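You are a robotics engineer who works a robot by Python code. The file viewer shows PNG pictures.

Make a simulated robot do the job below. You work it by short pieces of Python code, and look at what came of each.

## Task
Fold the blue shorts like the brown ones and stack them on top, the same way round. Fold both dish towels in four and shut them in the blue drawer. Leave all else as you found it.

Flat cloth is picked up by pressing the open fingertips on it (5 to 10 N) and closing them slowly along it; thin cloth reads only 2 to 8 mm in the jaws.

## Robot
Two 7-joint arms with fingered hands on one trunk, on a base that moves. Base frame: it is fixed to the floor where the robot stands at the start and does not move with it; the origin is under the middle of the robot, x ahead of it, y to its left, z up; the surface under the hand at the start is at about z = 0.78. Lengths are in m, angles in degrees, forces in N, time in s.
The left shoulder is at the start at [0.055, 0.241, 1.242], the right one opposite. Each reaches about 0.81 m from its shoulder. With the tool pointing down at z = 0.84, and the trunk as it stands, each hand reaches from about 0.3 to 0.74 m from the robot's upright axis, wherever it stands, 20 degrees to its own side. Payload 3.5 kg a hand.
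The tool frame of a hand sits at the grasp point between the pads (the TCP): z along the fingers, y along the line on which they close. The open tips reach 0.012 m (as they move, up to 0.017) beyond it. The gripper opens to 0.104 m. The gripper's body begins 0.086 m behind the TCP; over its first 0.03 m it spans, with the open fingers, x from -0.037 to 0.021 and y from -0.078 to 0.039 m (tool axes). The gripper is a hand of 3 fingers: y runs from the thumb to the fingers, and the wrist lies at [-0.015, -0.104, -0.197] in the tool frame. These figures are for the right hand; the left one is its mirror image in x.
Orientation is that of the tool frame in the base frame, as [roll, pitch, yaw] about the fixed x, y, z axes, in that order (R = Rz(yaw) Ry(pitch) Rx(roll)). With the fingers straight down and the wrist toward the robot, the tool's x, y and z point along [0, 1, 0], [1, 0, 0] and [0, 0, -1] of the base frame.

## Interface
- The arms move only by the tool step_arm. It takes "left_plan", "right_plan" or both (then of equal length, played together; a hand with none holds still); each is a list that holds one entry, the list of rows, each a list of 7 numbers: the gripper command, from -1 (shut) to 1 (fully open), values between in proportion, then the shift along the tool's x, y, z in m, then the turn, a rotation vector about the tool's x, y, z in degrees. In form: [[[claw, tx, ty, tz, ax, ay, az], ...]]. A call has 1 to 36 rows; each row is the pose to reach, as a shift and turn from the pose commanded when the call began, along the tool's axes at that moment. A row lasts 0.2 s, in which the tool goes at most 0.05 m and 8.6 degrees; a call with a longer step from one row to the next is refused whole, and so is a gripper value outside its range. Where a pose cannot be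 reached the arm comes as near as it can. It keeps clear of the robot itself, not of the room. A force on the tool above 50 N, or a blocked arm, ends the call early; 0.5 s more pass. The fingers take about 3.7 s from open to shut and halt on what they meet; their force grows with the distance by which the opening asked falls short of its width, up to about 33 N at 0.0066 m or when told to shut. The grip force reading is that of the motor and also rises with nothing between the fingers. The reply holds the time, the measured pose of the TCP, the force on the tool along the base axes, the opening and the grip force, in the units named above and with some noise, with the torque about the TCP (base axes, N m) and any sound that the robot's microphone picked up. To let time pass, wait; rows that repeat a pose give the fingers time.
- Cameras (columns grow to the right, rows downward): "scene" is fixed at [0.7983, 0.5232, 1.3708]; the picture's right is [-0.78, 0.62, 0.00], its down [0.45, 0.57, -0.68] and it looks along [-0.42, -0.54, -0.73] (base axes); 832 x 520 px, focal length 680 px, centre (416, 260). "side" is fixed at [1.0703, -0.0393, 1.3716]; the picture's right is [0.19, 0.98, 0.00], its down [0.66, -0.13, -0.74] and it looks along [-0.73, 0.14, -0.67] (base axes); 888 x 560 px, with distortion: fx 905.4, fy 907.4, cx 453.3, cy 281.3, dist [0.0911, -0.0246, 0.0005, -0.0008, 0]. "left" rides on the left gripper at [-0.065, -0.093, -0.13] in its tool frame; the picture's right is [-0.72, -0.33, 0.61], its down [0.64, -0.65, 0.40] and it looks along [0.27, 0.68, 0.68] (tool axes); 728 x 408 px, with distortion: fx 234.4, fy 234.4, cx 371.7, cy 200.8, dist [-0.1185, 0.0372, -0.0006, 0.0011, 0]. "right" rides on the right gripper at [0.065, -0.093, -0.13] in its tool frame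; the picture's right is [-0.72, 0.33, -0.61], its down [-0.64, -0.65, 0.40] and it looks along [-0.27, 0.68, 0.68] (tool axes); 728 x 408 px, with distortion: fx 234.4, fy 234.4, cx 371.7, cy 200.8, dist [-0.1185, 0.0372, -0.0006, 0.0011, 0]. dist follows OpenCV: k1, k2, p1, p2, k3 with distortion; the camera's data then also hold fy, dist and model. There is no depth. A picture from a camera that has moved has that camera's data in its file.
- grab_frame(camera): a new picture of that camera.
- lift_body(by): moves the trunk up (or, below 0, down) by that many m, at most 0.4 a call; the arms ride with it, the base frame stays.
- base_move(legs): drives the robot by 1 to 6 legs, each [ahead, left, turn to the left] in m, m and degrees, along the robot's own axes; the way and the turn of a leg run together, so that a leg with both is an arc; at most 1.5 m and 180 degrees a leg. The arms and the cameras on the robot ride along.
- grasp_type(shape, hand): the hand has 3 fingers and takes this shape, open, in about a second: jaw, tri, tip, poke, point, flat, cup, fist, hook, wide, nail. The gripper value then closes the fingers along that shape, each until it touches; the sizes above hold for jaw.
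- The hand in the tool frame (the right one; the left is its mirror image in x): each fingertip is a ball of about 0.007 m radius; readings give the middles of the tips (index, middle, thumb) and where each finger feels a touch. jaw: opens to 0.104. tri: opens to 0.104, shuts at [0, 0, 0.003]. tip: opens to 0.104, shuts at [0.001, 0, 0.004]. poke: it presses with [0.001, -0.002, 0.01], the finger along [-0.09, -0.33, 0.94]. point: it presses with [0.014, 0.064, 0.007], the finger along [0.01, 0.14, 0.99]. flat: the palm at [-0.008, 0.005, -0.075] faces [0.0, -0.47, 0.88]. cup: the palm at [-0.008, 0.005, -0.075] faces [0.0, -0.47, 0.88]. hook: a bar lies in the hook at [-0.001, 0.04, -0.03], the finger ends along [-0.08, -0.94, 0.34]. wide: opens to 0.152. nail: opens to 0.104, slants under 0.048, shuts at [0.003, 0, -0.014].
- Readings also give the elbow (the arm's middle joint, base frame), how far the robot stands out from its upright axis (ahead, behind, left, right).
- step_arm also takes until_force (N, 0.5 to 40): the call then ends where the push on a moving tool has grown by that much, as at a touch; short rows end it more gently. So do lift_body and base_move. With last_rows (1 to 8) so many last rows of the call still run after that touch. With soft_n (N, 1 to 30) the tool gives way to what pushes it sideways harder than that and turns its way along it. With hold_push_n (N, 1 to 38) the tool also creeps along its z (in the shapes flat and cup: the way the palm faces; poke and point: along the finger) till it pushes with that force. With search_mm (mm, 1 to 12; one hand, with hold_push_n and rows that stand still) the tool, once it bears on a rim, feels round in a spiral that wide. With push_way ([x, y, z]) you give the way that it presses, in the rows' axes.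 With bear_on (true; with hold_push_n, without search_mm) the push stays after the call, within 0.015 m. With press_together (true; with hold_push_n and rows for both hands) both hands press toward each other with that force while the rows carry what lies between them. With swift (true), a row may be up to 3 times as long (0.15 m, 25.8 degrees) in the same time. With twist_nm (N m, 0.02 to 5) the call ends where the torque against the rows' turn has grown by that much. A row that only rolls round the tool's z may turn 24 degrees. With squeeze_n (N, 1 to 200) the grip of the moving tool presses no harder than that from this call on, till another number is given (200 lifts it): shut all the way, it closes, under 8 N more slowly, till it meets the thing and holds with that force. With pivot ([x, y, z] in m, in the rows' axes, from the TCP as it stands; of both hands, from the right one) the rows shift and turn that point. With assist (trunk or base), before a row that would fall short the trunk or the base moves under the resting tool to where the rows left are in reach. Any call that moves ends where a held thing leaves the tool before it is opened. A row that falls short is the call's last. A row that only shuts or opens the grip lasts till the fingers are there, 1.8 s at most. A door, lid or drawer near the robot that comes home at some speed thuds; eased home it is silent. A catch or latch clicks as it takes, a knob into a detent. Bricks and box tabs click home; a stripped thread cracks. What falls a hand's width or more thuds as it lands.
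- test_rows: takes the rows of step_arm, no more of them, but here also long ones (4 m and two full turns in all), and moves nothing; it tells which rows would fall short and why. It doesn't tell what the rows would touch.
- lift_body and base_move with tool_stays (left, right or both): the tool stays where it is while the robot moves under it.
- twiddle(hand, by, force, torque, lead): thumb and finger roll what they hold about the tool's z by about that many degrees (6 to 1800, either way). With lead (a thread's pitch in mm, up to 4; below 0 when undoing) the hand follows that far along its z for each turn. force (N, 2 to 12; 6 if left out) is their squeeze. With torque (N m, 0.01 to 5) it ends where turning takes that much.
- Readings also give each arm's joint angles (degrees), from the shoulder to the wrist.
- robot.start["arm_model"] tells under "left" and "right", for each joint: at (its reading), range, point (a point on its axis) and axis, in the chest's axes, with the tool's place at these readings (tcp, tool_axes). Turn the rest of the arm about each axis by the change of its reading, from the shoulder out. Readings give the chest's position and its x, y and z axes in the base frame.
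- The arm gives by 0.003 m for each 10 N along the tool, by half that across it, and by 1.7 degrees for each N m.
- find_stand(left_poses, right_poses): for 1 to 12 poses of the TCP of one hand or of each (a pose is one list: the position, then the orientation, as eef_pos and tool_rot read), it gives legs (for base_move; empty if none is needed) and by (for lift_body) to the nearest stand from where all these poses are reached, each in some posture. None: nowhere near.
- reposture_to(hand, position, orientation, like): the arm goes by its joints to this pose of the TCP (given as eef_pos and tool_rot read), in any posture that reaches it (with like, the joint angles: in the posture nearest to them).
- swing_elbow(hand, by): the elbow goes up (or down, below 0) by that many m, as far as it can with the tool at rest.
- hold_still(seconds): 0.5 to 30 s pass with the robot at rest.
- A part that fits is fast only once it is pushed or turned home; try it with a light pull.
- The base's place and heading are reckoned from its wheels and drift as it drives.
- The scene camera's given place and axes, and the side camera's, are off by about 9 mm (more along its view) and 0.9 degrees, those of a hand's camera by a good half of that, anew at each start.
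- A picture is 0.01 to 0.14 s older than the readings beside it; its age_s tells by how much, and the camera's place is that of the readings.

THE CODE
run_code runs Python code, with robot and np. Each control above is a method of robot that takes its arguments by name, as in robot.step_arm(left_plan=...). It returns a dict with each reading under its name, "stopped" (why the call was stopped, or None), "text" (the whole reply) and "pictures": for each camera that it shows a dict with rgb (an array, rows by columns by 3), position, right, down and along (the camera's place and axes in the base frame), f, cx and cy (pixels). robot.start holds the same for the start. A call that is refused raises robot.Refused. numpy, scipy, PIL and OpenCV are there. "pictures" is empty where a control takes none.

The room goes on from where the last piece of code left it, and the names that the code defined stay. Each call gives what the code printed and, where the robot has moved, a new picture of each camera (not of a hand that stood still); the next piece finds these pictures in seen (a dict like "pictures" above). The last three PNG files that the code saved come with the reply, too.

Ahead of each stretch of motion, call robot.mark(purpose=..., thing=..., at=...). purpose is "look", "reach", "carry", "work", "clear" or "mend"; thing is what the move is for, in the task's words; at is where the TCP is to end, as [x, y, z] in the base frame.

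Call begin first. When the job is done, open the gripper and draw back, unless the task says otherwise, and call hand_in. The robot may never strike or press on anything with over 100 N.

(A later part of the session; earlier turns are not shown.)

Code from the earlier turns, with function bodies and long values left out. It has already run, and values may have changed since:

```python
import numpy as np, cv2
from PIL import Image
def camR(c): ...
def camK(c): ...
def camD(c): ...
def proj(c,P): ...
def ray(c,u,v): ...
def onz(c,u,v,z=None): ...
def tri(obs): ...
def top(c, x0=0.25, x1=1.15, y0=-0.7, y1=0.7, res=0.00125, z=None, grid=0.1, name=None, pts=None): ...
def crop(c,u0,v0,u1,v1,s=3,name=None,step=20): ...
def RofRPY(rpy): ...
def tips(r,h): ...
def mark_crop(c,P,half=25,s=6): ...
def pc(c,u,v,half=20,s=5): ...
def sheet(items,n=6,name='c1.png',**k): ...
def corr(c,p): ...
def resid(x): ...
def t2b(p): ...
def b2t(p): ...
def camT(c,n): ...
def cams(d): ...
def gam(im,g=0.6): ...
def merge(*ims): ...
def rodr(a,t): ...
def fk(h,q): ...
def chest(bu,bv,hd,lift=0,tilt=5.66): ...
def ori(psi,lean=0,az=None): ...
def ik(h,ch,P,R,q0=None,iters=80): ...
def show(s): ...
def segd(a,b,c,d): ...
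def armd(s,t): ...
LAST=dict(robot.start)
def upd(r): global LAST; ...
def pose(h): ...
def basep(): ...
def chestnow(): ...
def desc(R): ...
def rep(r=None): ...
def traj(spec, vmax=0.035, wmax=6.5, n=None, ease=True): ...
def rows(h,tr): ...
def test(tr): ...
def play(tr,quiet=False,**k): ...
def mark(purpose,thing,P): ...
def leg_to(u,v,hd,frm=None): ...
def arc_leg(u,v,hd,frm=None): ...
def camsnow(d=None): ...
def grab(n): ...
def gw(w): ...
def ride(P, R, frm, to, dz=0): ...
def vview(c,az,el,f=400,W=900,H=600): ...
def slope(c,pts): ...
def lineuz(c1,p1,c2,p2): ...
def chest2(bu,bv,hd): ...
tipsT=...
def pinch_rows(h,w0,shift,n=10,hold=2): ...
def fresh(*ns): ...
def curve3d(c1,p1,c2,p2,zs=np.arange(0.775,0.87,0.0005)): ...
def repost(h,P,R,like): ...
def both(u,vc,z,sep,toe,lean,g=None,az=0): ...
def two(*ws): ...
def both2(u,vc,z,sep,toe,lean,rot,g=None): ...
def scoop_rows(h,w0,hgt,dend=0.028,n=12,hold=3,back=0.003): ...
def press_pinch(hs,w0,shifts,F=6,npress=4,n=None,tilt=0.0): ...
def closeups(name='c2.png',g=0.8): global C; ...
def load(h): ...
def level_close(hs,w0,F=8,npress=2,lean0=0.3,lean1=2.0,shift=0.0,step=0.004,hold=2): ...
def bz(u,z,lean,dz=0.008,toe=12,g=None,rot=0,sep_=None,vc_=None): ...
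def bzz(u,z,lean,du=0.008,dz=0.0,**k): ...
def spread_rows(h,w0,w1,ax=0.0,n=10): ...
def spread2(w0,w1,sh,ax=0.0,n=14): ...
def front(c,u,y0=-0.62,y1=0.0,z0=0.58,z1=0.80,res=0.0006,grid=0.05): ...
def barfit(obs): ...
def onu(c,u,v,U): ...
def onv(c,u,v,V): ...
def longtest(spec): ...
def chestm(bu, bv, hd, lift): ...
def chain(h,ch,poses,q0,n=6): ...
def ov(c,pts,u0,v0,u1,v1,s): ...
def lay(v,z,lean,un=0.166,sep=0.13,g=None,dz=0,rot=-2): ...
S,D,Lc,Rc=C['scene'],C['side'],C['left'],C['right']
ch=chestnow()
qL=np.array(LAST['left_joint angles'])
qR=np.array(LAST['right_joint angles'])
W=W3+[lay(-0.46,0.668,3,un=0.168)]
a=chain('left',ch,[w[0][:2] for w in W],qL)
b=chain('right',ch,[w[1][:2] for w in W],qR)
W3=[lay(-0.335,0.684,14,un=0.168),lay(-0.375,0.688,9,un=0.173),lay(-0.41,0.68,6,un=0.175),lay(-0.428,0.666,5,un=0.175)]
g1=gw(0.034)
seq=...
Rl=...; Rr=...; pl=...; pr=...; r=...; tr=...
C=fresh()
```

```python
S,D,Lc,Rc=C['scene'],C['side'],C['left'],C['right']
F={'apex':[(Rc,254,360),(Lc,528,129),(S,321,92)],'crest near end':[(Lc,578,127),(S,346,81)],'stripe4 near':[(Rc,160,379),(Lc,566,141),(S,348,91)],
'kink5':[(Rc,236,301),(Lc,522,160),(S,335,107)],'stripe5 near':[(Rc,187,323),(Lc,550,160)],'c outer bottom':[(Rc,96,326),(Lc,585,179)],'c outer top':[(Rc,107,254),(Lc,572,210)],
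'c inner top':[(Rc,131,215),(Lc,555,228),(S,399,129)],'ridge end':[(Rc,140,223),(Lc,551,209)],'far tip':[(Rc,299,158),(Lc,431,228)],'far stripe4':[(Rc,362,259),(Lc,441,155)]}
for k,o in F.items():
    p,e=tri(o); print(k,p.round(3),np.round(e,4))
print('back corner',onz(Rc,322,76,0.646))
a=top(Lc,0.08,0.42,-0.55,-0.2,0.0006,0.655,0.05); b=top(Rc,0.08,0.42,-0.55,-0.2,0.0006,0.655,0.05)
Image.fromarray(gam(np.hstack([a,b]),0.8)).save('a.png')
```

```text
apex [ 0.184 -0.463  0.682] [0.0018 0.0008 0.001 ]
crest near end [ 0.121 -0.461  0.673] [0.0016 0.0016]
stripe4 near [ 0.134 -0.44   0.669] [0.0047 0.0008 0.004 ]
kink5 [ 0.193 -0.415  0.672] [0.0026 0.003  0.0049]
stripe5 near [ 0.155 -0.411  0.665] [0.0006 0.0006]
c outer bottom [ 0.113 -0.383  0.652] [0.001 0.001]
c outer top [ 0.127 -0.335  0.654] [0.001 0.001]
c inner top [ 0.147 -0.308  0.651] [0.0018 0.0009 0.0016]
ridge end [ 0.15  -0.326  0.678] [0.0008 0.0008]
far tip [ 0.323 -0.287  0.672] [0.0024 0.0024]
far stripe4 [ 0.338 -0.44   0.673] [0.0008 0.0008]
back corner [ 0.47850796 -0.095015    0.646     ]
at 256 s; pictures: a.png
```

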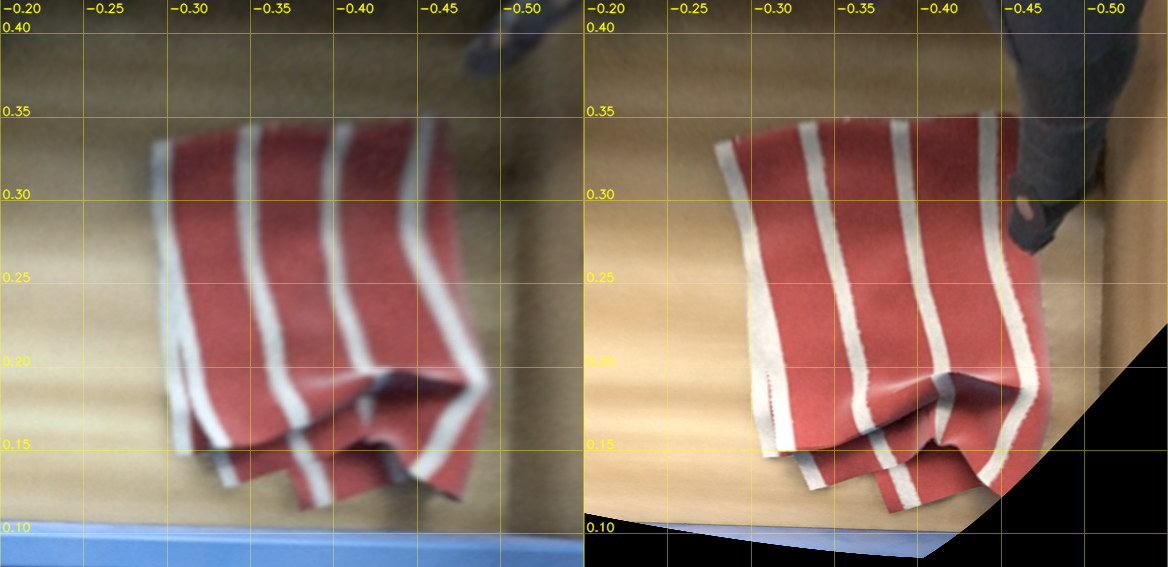

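```python
def tippose(h,T,Fm,tilt):
    # thumb ball centre T, middle of the two finger balls Fm; tilt: top of the hand toward +u
    T=np.array(T,float); Fm=np.array(Fm,float); y=Fm-T; s=np.linalg.norm(y); y/=s
    zz=np.array([-np.sin(np.radians(tilt)),0,-np.cos(np.radians(tilt))]); zz-=y*(zz@y); zz/=np.linalg.norm(zz)
    R=np.array([np.cross(y,zz),y,zz]).T; w=s-0.015
    return T-R@np.array([0,-(w/2+0.008),0.003]),R,gw(w)
zf=0.645+0.007+0.001
A0=tippose('left',(0.124,-0.393,zf+0.004),(0.140,-0.457,zf+0.004+0.009),16)
A1=tippose('left',(0.122,-0.351,zf+0.004),(0.140,-0.468,zf+0.004+0.009),16)
print(A0[0],desc(A0[1]),A0[2],A1[0],desc(A1[1]),A1[2])
up=lambda A,d:(A[0]+[0,0,d],A[1],A[2])
pr,Rr=pose('right')
RW=(np.array([0.30,-0.56,0.88]),ori(30,3),gw(0.07))
sp={'left':[((0.20,-0.30,0.84),ori(-62,8,200),gw(0.056)),(A0[0]+[0.012,0.012,0.09],A0[1],A0[2]),up(A0,0.035)],
    'right':[((0.28,-0.46,0.83),ori(30,2),None),(RW[0],RW[1],RW[2]),(None,None,None)]}
sp2={'left':sp['left']+[A0,A1,up(A1,0.1)],'right':sp['right']+[(None,None,None)]*3}
t=test(traj(sp2,vmax=0.035))
```

```text
[ 0.13281922 -0.42490369  0.66442739] (np.float64(-77.0), np.float64(17.6), -140) -0.00806196140636084 [ 0.13185571 -0.4096515   0.66441459] (np.float64(-81.9), np.float64(16.5), -156) 0.9945798773933907
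26 rows: every row is in reach
left fingertips at the last pose, as now bent (base frame): [[0.214, -0.418, 0.764], [0.23, -0.413, 0.759], [0.195, -0.347, 0.758]]
right fingertips at the last pose, as now bent (base frame): [[0.435, -0.458, 0.878], [0.446, -0.471, 0.878], [0.368, -0.526, 0.875]]
at 256 s; pictures: scene, side
```

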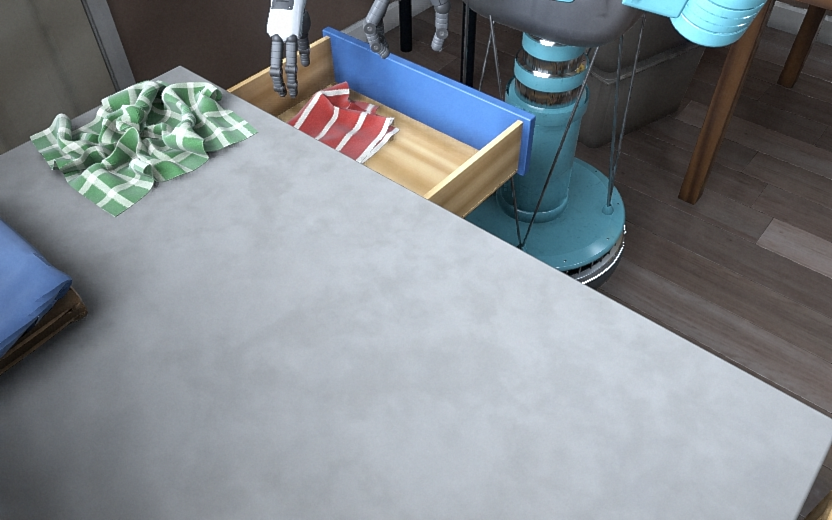

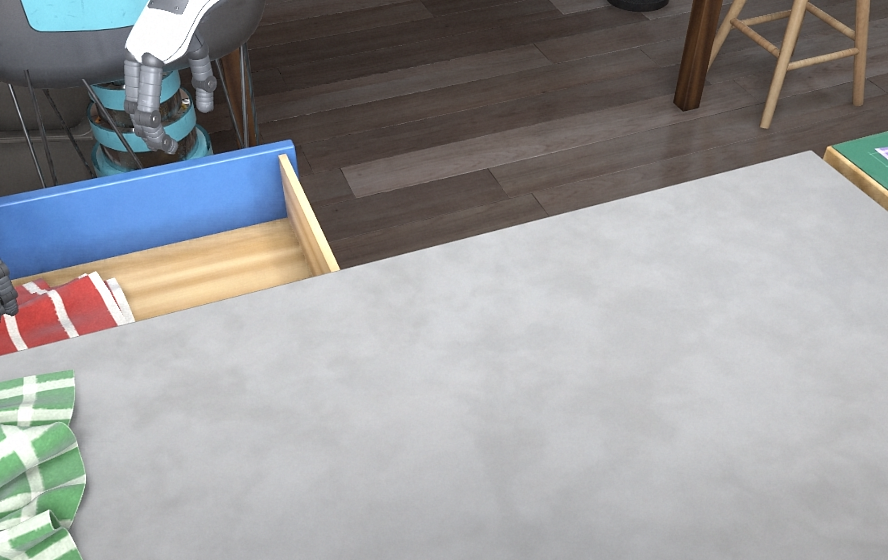

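```python
mark('work','red dish towel',A0[0])
r=play(traj(sp,vmax=0.032))
C=fresh(); S,D,Lc,Rc=C['scene'],C['side'],C['left'],C['right']
pts=[(0.124,-0.393,0.648),(0.140,-0.457,0.668),(0.122,-0.351,0.648),(0.113,-0.383,0.652)]
Image.fromarray(gam(ov(Lc,pts,280,120,600,408,4),0.8)).save('a.png')
Image.fromarray(ov(S,pts,240,10,500,230,4)).save('b.png')
```

```text
stopped: None | clock 258.6
  left joints allow a turn about the tool's z of : [50.0, -70.0]
  right joints allow a turn about the tool's z of : [170.0, -160.0]
  left [0.1325, -0.4244, 0.6983] (np.float64(-76.9), np.float64(17.4), -141) w 0.0519 g 0.1 F [-0.3, 0.6, 0.5] el [0.09, -0.02, 0.92] q [59, -3, -86, 74, 66, -39, -4]
  right [0.3017, -0.5597, 0.88] (np.float64(30.4), np.float64(2.8), 32) w 0.0732 g 0.1 F [0.3, 0.4, -0.8] el [-0.05, -0.73, 1.04] q [50, 69, -36, 107, 78, -58, -3]
  base [-0.226, -0.216, -0.3] chest [-0.156, -0.216, 1.124] tilt 11.6 [-0.218, 0.536]
at 259 s; pictures: scene, right, left, side, a.png, b.png
```

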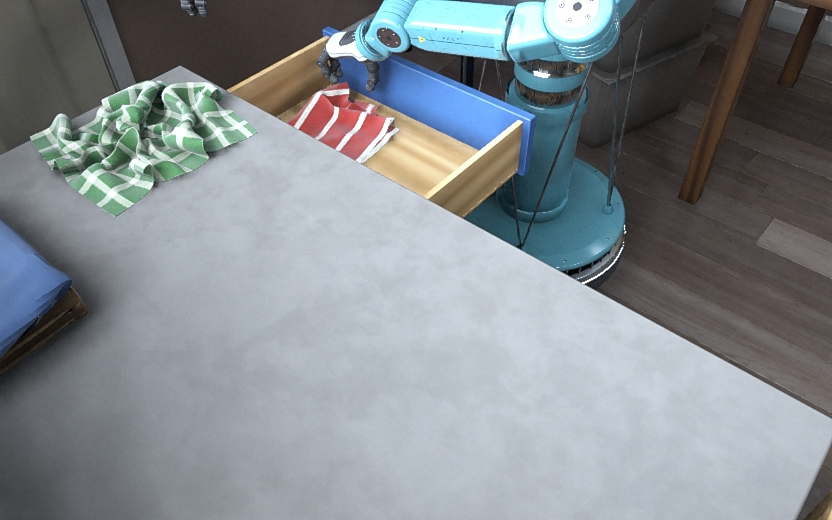

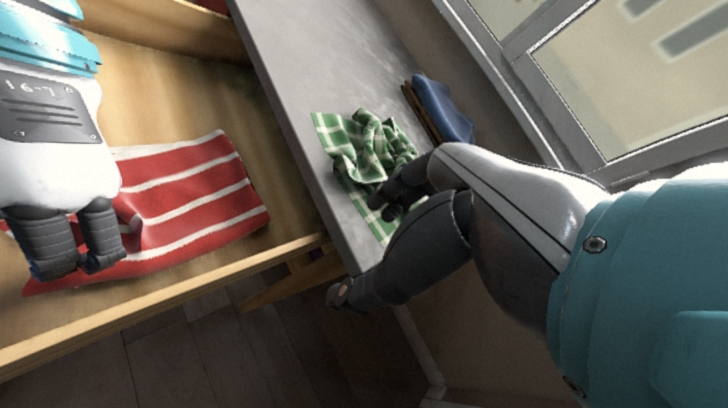

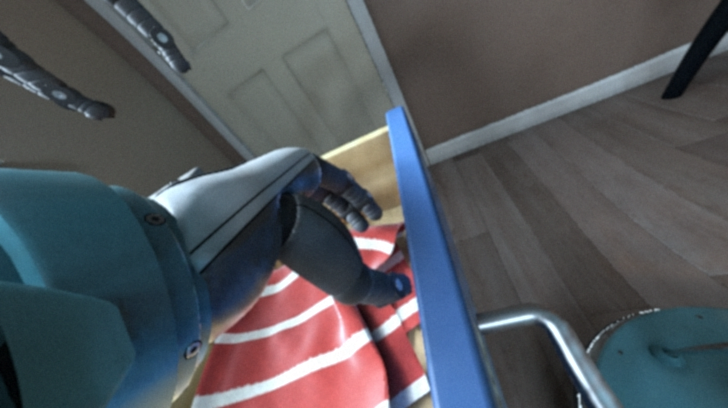

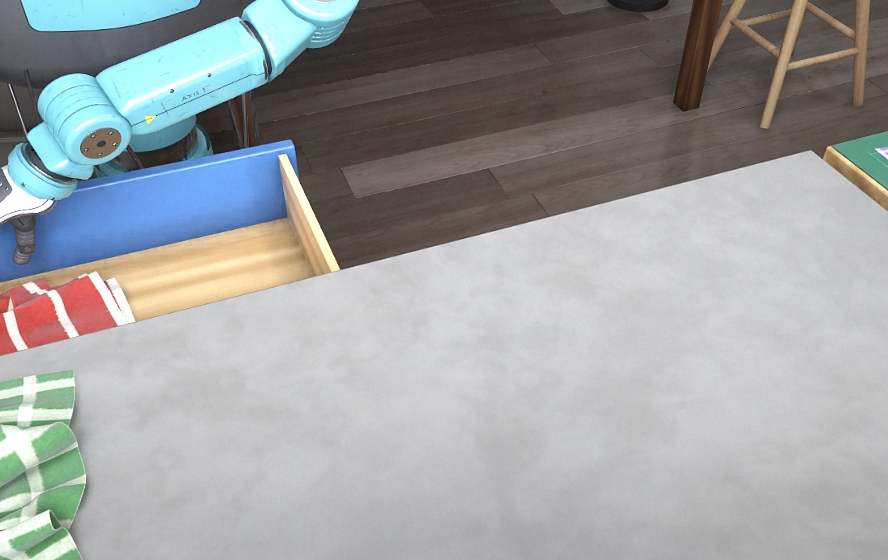

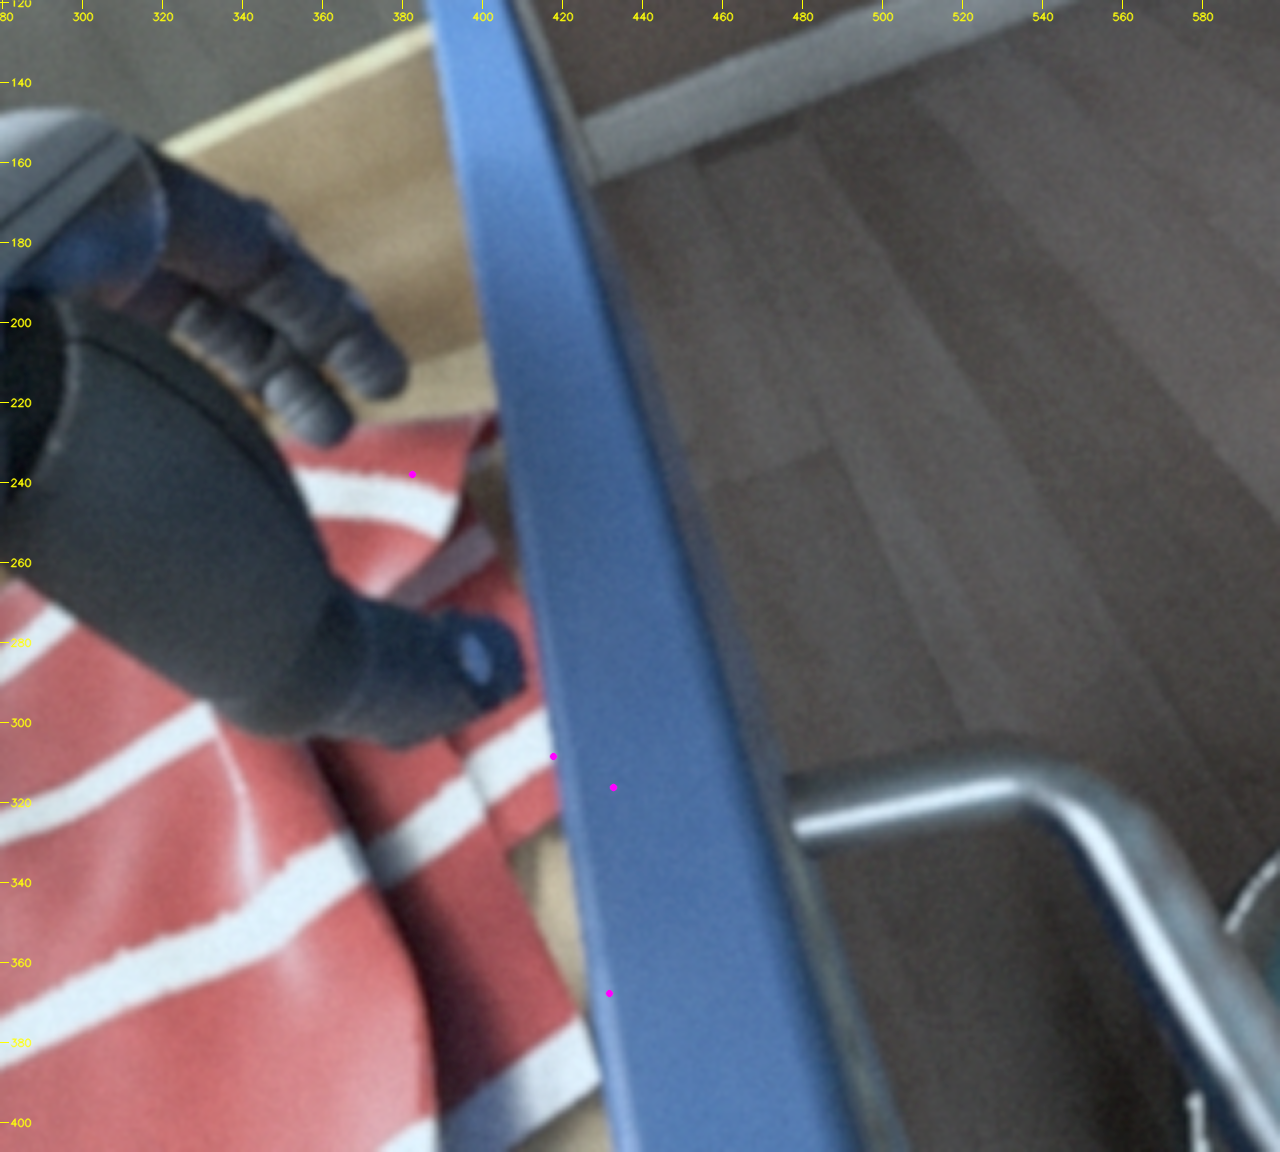

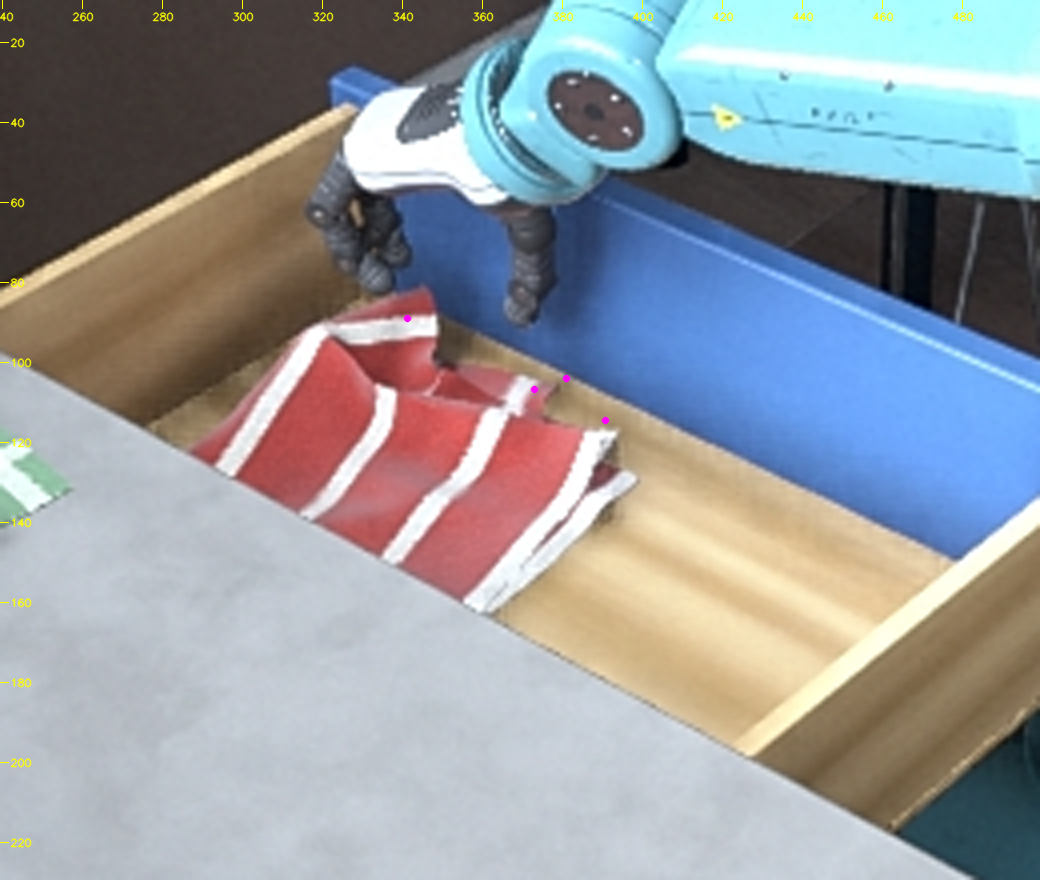

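```python
A0=tippose('left',(0.127,-0.395,zf-0.004),(0.142,-0.459,zf-0.004+0.009),16)
r=play(traj({'left':[(A0[0],A0[1],None)]},vmax=0.006),until_force=3.5)
print(tipsT('left').round(4).tolist(),load('left'))
C=fresh(); S,D,Lc,Rc=C['scene'],C['side'],C['left'],C['right']
Image.fromarray(gam(crop(Lc,280,120,600,408,4),0.8)).save('a.png')
crop(S,280,40,440,180,6,'b.png')
Image.fromarray(gam(crop(Rc,0,110,290,330,4),0.8)).save('c.png')
```

```text
stopped: stopped in row 9 (left hand): the force on the tool changed by as much as was asked; the commanded pose now lies on the row's line, as far along as the tool got | clock 261.1
  left joints allow a turn about the tool's z of : [30.0, 0.0]
  stopped in row 9 (left hand) : the force on the tool changed by as much as was asked; the commanded pose now lies on the row's line, as far along as the tool got
  left [0.1351, -0.4265, 0.6635] (np.float64(-77.9), np.float64(17.4), -142) w 0.0519 g 0.1 F [-0.1, 0.3, 1.8] el [0.08, -0.04, 0.91] q [56, -6, -86, 64, 71, -36, -15]
  right [0.3015, -0.5595, 0.8799] (np.float64(30.4), np.float64(2.8), 32) w 0.0732 g 0.0 F [0.1, 0.4, -0.5] el [-0.05, -0.73, 1.04] q [50, 69, -36, 107, 78, -58, -3]
  base [-0.226, -0.216, -0.3] chest [-0.156, -0.216, 1.124] tilt 11.6 [-0.219, 0.536]
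[[0.1365, -0.4601, 0.6654], [0.1526, -0.4574, 0.6605], [0.1276, -0.3944, 0.6557]] ([-0.6, -0.1, -1.7], [-0.031, 0.012, -0.011], 'cop y 0.017 x 0.007')
at 261 s; pictures: scene, left, side, a.png, b.png, c.png
```

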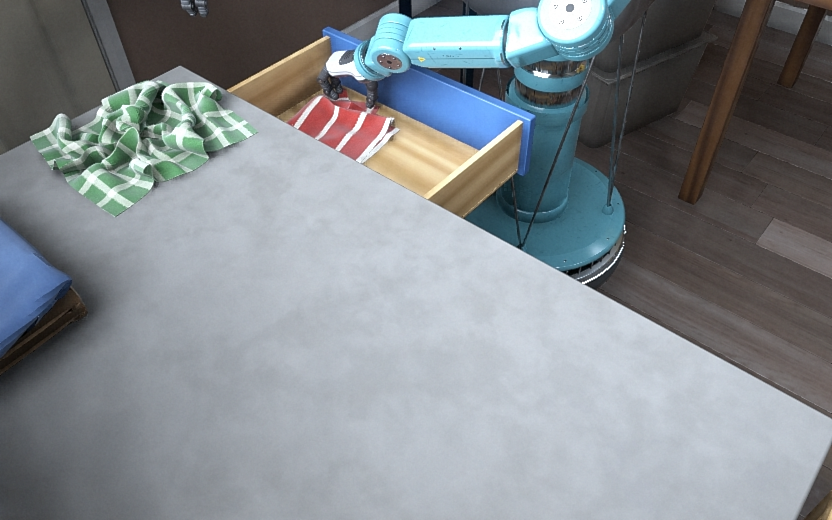

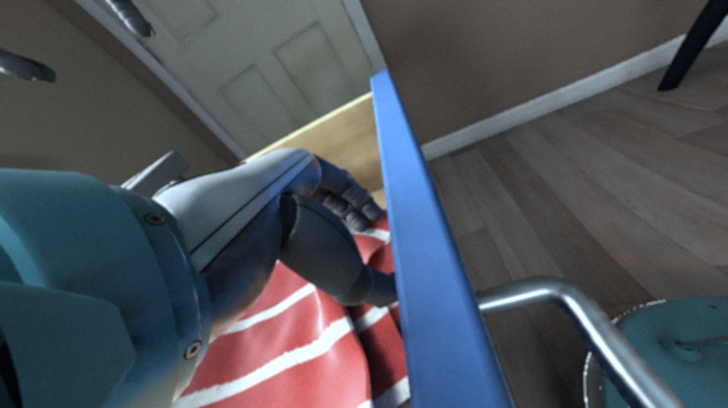

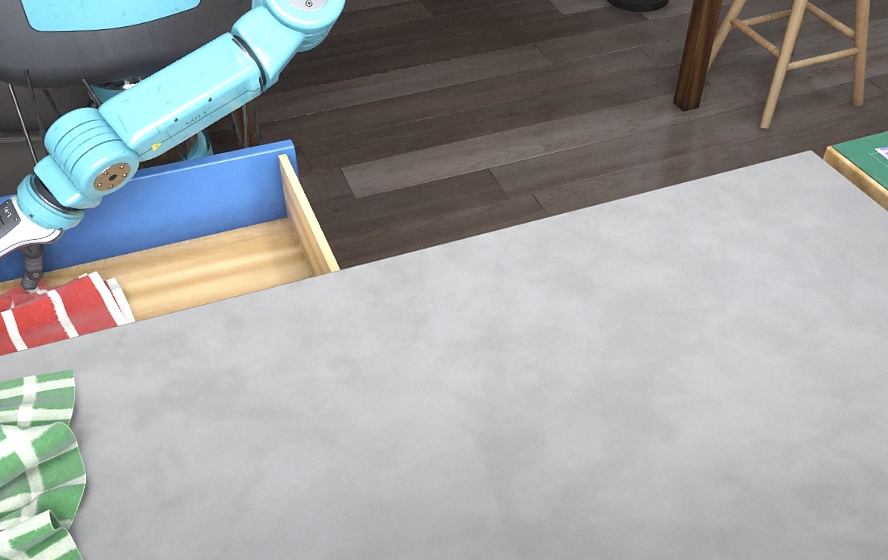

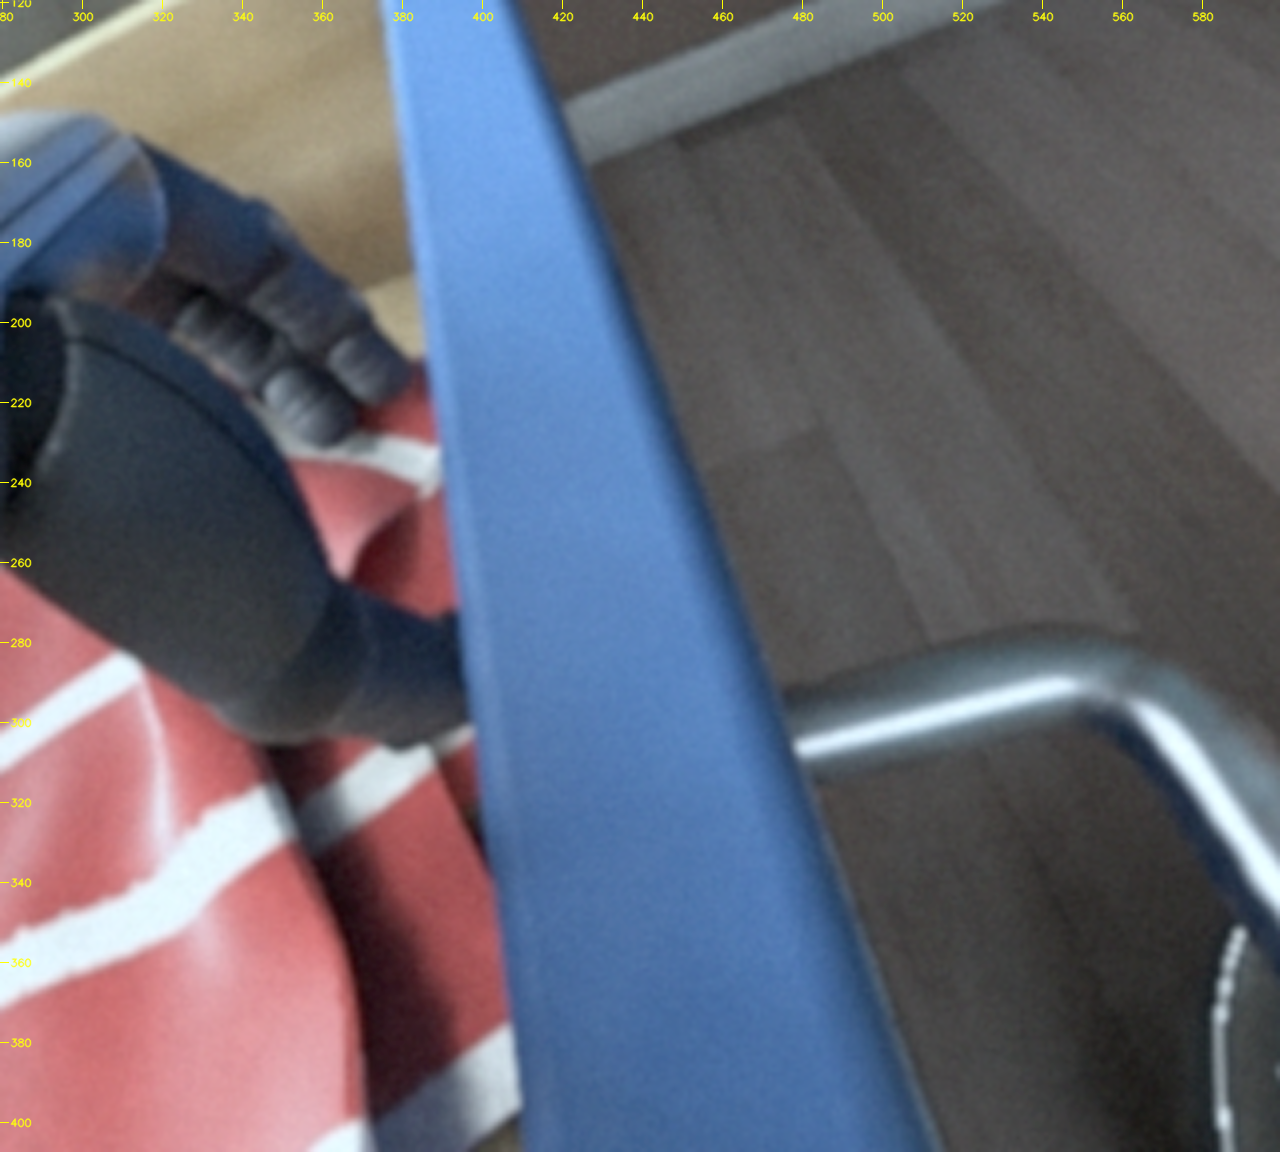

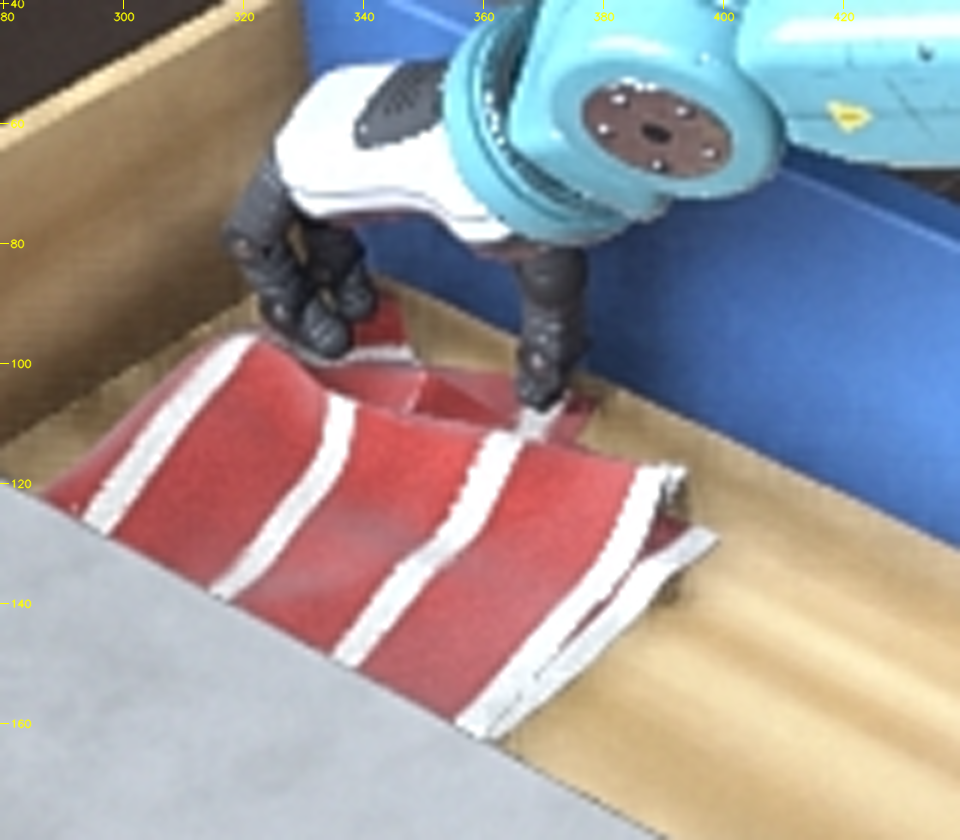

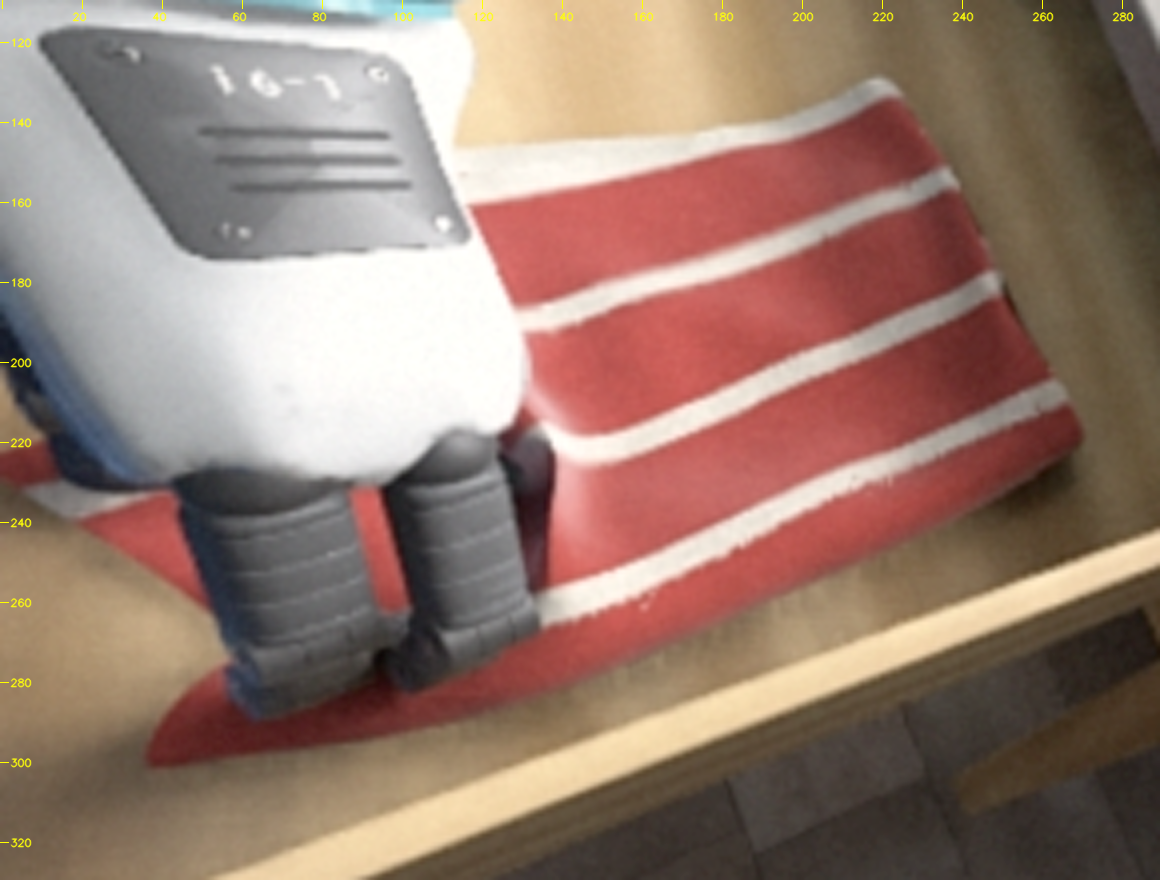

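```python
T0,T1=np.array([0.127,-0.395,0.6535]),np.array([0.125,-0.355,0.6535]); F0,F1=np.array([0.1445,-0.459,0.6655]),np.array([0.1445,-0.471,0.6645])
seq=[tippose('left',T0,F0,16)]*4+[tippose('left',T0+(T1-T0)*f,F0+(F1-F0)*f,16) for f in np.arange(1,14)/13]
seq+=[seq[-1]]
t=test({'left':seq})
if 'every row' in t['text']:
    r=play({'left':seq},hold_push_n=4.5)
    print(tipsT('left').round(4).tolist(),load('left'))
C=fresh(); S,D,Lc,Rc=C['scene'],C['side'],C['left'],C['right']
Image.fromarray(gam(crop(Lc,280,120,600,408,4),0.8)).save('a.png')
crop(S,280,40,440,180,6,'b.png')
Image.fromarray(gam(crop(Rc,0,110,290,330,4),0.8)).save('c.png')
```

```text
18 rows: every row is in reach
left fingertips at the last pose, as now bent (base frame): [[0.218, -0.417, 0.663], [0.233, -0.412, 0.658], [0.199, -0.353, 0.655]]
stopped: None | clock 265.2
  left joints allow a turn about the tool's z of : [30.0, -70.0]
  left [0.1349, -0.4128, 0.661] (np.float64(-81.2), np.float64(16.9), -152) w 0.0957 g 0.1 F [-0.8, 0.8, 2.5] el [0.08, -0.03, 0.91] q [57, -5, -86, 63, 76, -40, -20]
  right [0.3016, -0.5596, 0.88] (np.float64(30.4), np.float64(2.8), 32) w 0.0732 g 0.1 F [0.3, 0.5, -0.2] el [-0.05, -0.73, 1.04] q [50, 69, -36, 107, 78, -58, -3]
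  base [-0.226, -0.216, -0.3] chest [-0.156, -0.216, 1.124] tilt 11.6 [-0.219, 0.536]
[[0.1374, -0.4715, 0.665], [0.1537, -0.4694, 0.6595], [0.1253, -0.3528, 0.6562]] ([-1.3, -0.6, -2.3], [0.055, 0.066, -0.072], 'cop y -0.024 x 0.029')
at 267 s; pictures: scene, left, side, a.png, b.png, c.png
```

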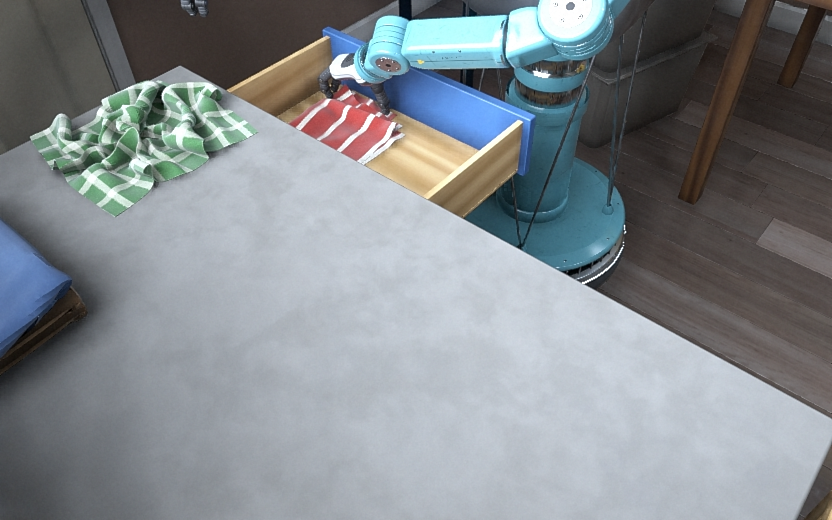

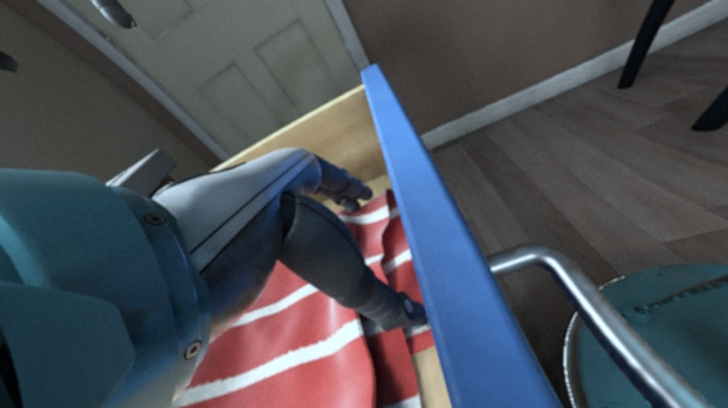

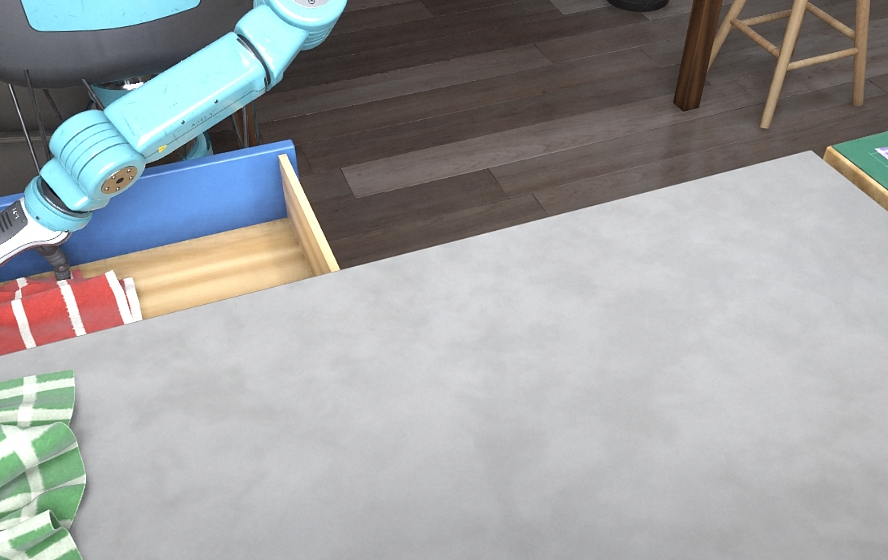

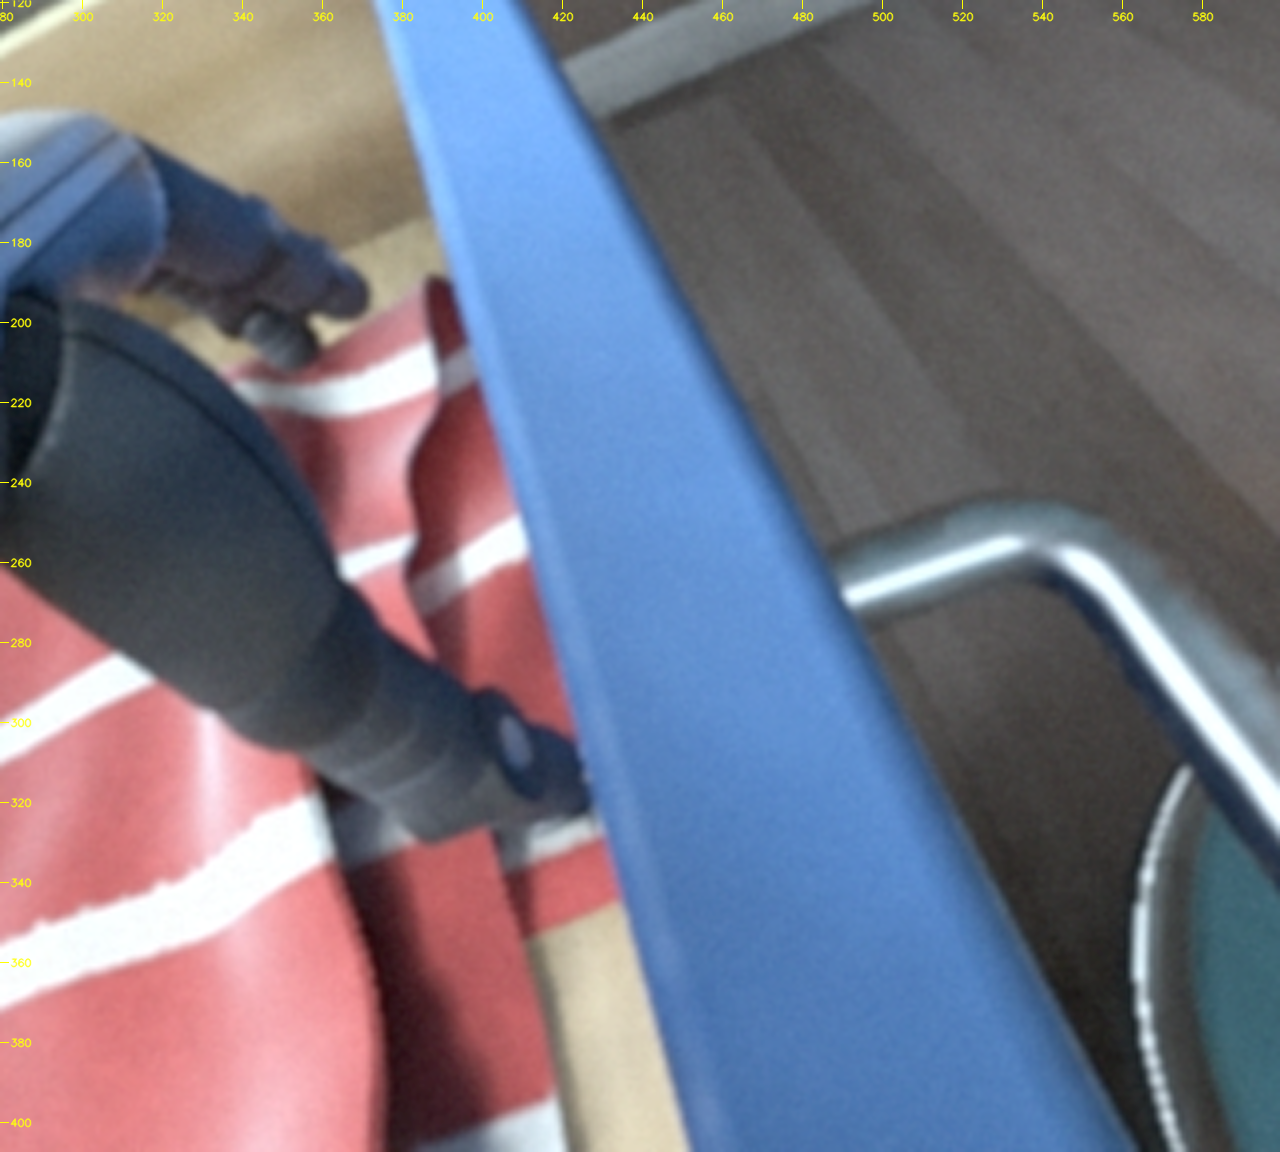

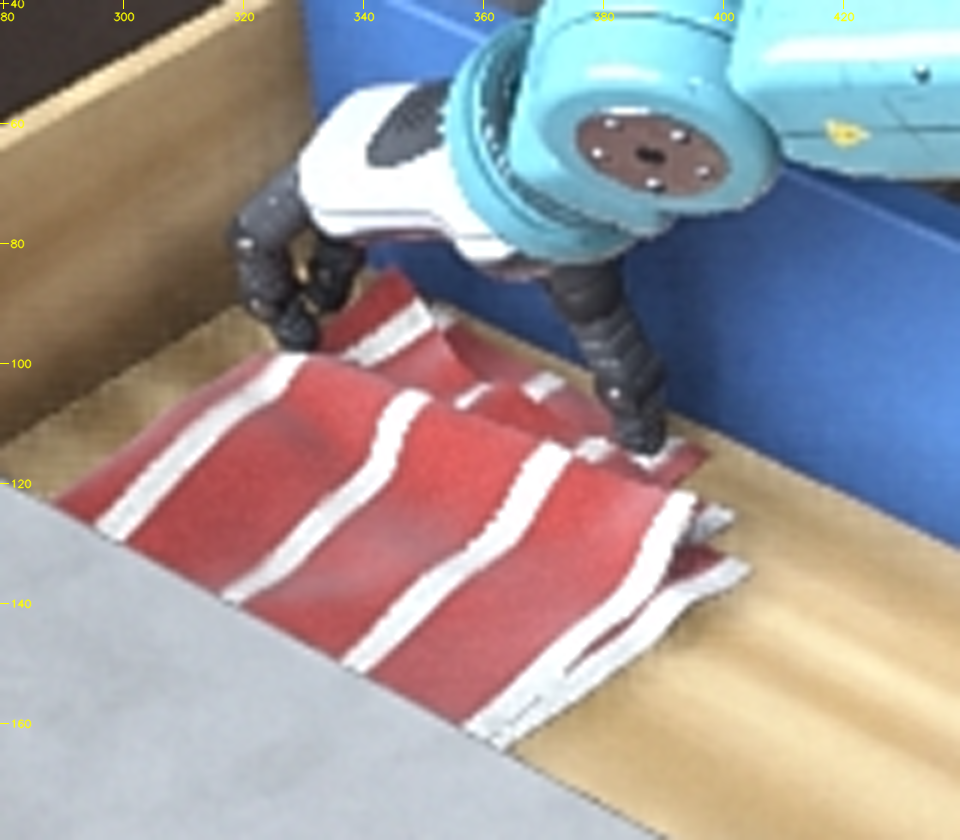

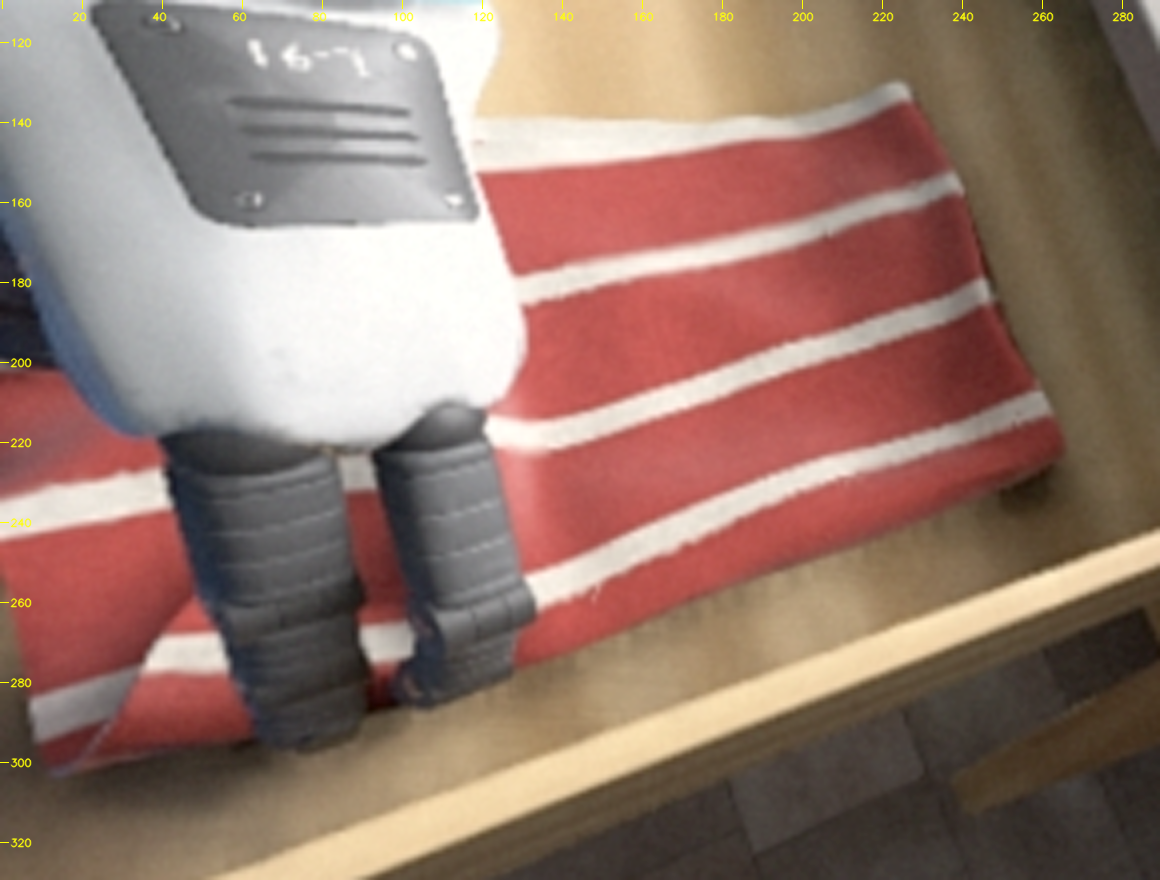

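```python
pl,Rl=pose('left')
mark('clear','red dish towel',(0.30,-0.30,0.88))
tr=traj({'left':[(pl+[0.012,0.002,0.045],Rl,gw(0.09)),((0.19,-0.375,0.80),ori(-66,8,200),gw(0.08)),((0.29,-0.29,0.88),ori(-35,2),gw(0.07))]},vmax=0.035,wmax=7.5)
t=test(tr)
if 'every row' in t['text']: r=play(tr)
C=fresh(); S,D,Lc,Rc=C['scene'],C['side'],C['left'],C['right']; CG=C
a=top(Lc,0.08,0.42,-0.55,-0.2,0.0006,0.655,0.05); b=top(Rc,0.08,0.42,-0.55,-0.2,0.0006,0.655,0.05)
Image.fromarray(gam(np.hstack([a,b]),0.8)).save('a.png')
crop(S,15,55,275,230,5,'b.png')
a=top(S,0.35,0.72,-0.64,-0.28,0.0006,0.783,0.05); b=top(Rc,0.35,0.72,-0.64,-0.28,0.0006,0.783,0.05); c=top(D,0.35,0.72,-0.45,-0.28,0.0006,0.783,0.05)
Image.fromarray(np.hstack([a,b,c])).save('c.png')
```

```text
12 rows: every row is in reach
left fingertips at the last pose, as now bent (base frame): [[0.39, -0.261, 0.878], [0.398, -0.246, 0.877], [0.288, -0.211, 0.876]]
stopped: None | clock 271.9
  left joints allow a turn about the tool's z of : [110.0, -100.0]
  left [0.29, -0.2909, 0.8791] (np.float64(-35.0), np.float64(2.2), -35) w 0.0702 g 0.0 F [-0.9, -0.2, -0.3] el [0.15, 0.05, 1.02] q [80, 11, -75, 100, 41, -77, 48]
  right [0.3017, -0.5597, 0.8799] (np.float64(30.4), np.float64(2.8), 32) w 0.0732 g 0.0 F [0.2, 0.5, -0.3] el [-0.05, -0.73, 1.04] q [50, 69, -36, 107, 78, -59, -3]
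  base [-0.226, -0.216, -0.3] chest [-0.156, -0.217, 1.124] tilt 11.7 [-0.219, 0.536]
at 272 s; pictures: scene, left, side, a.png, b.png, c.png
```

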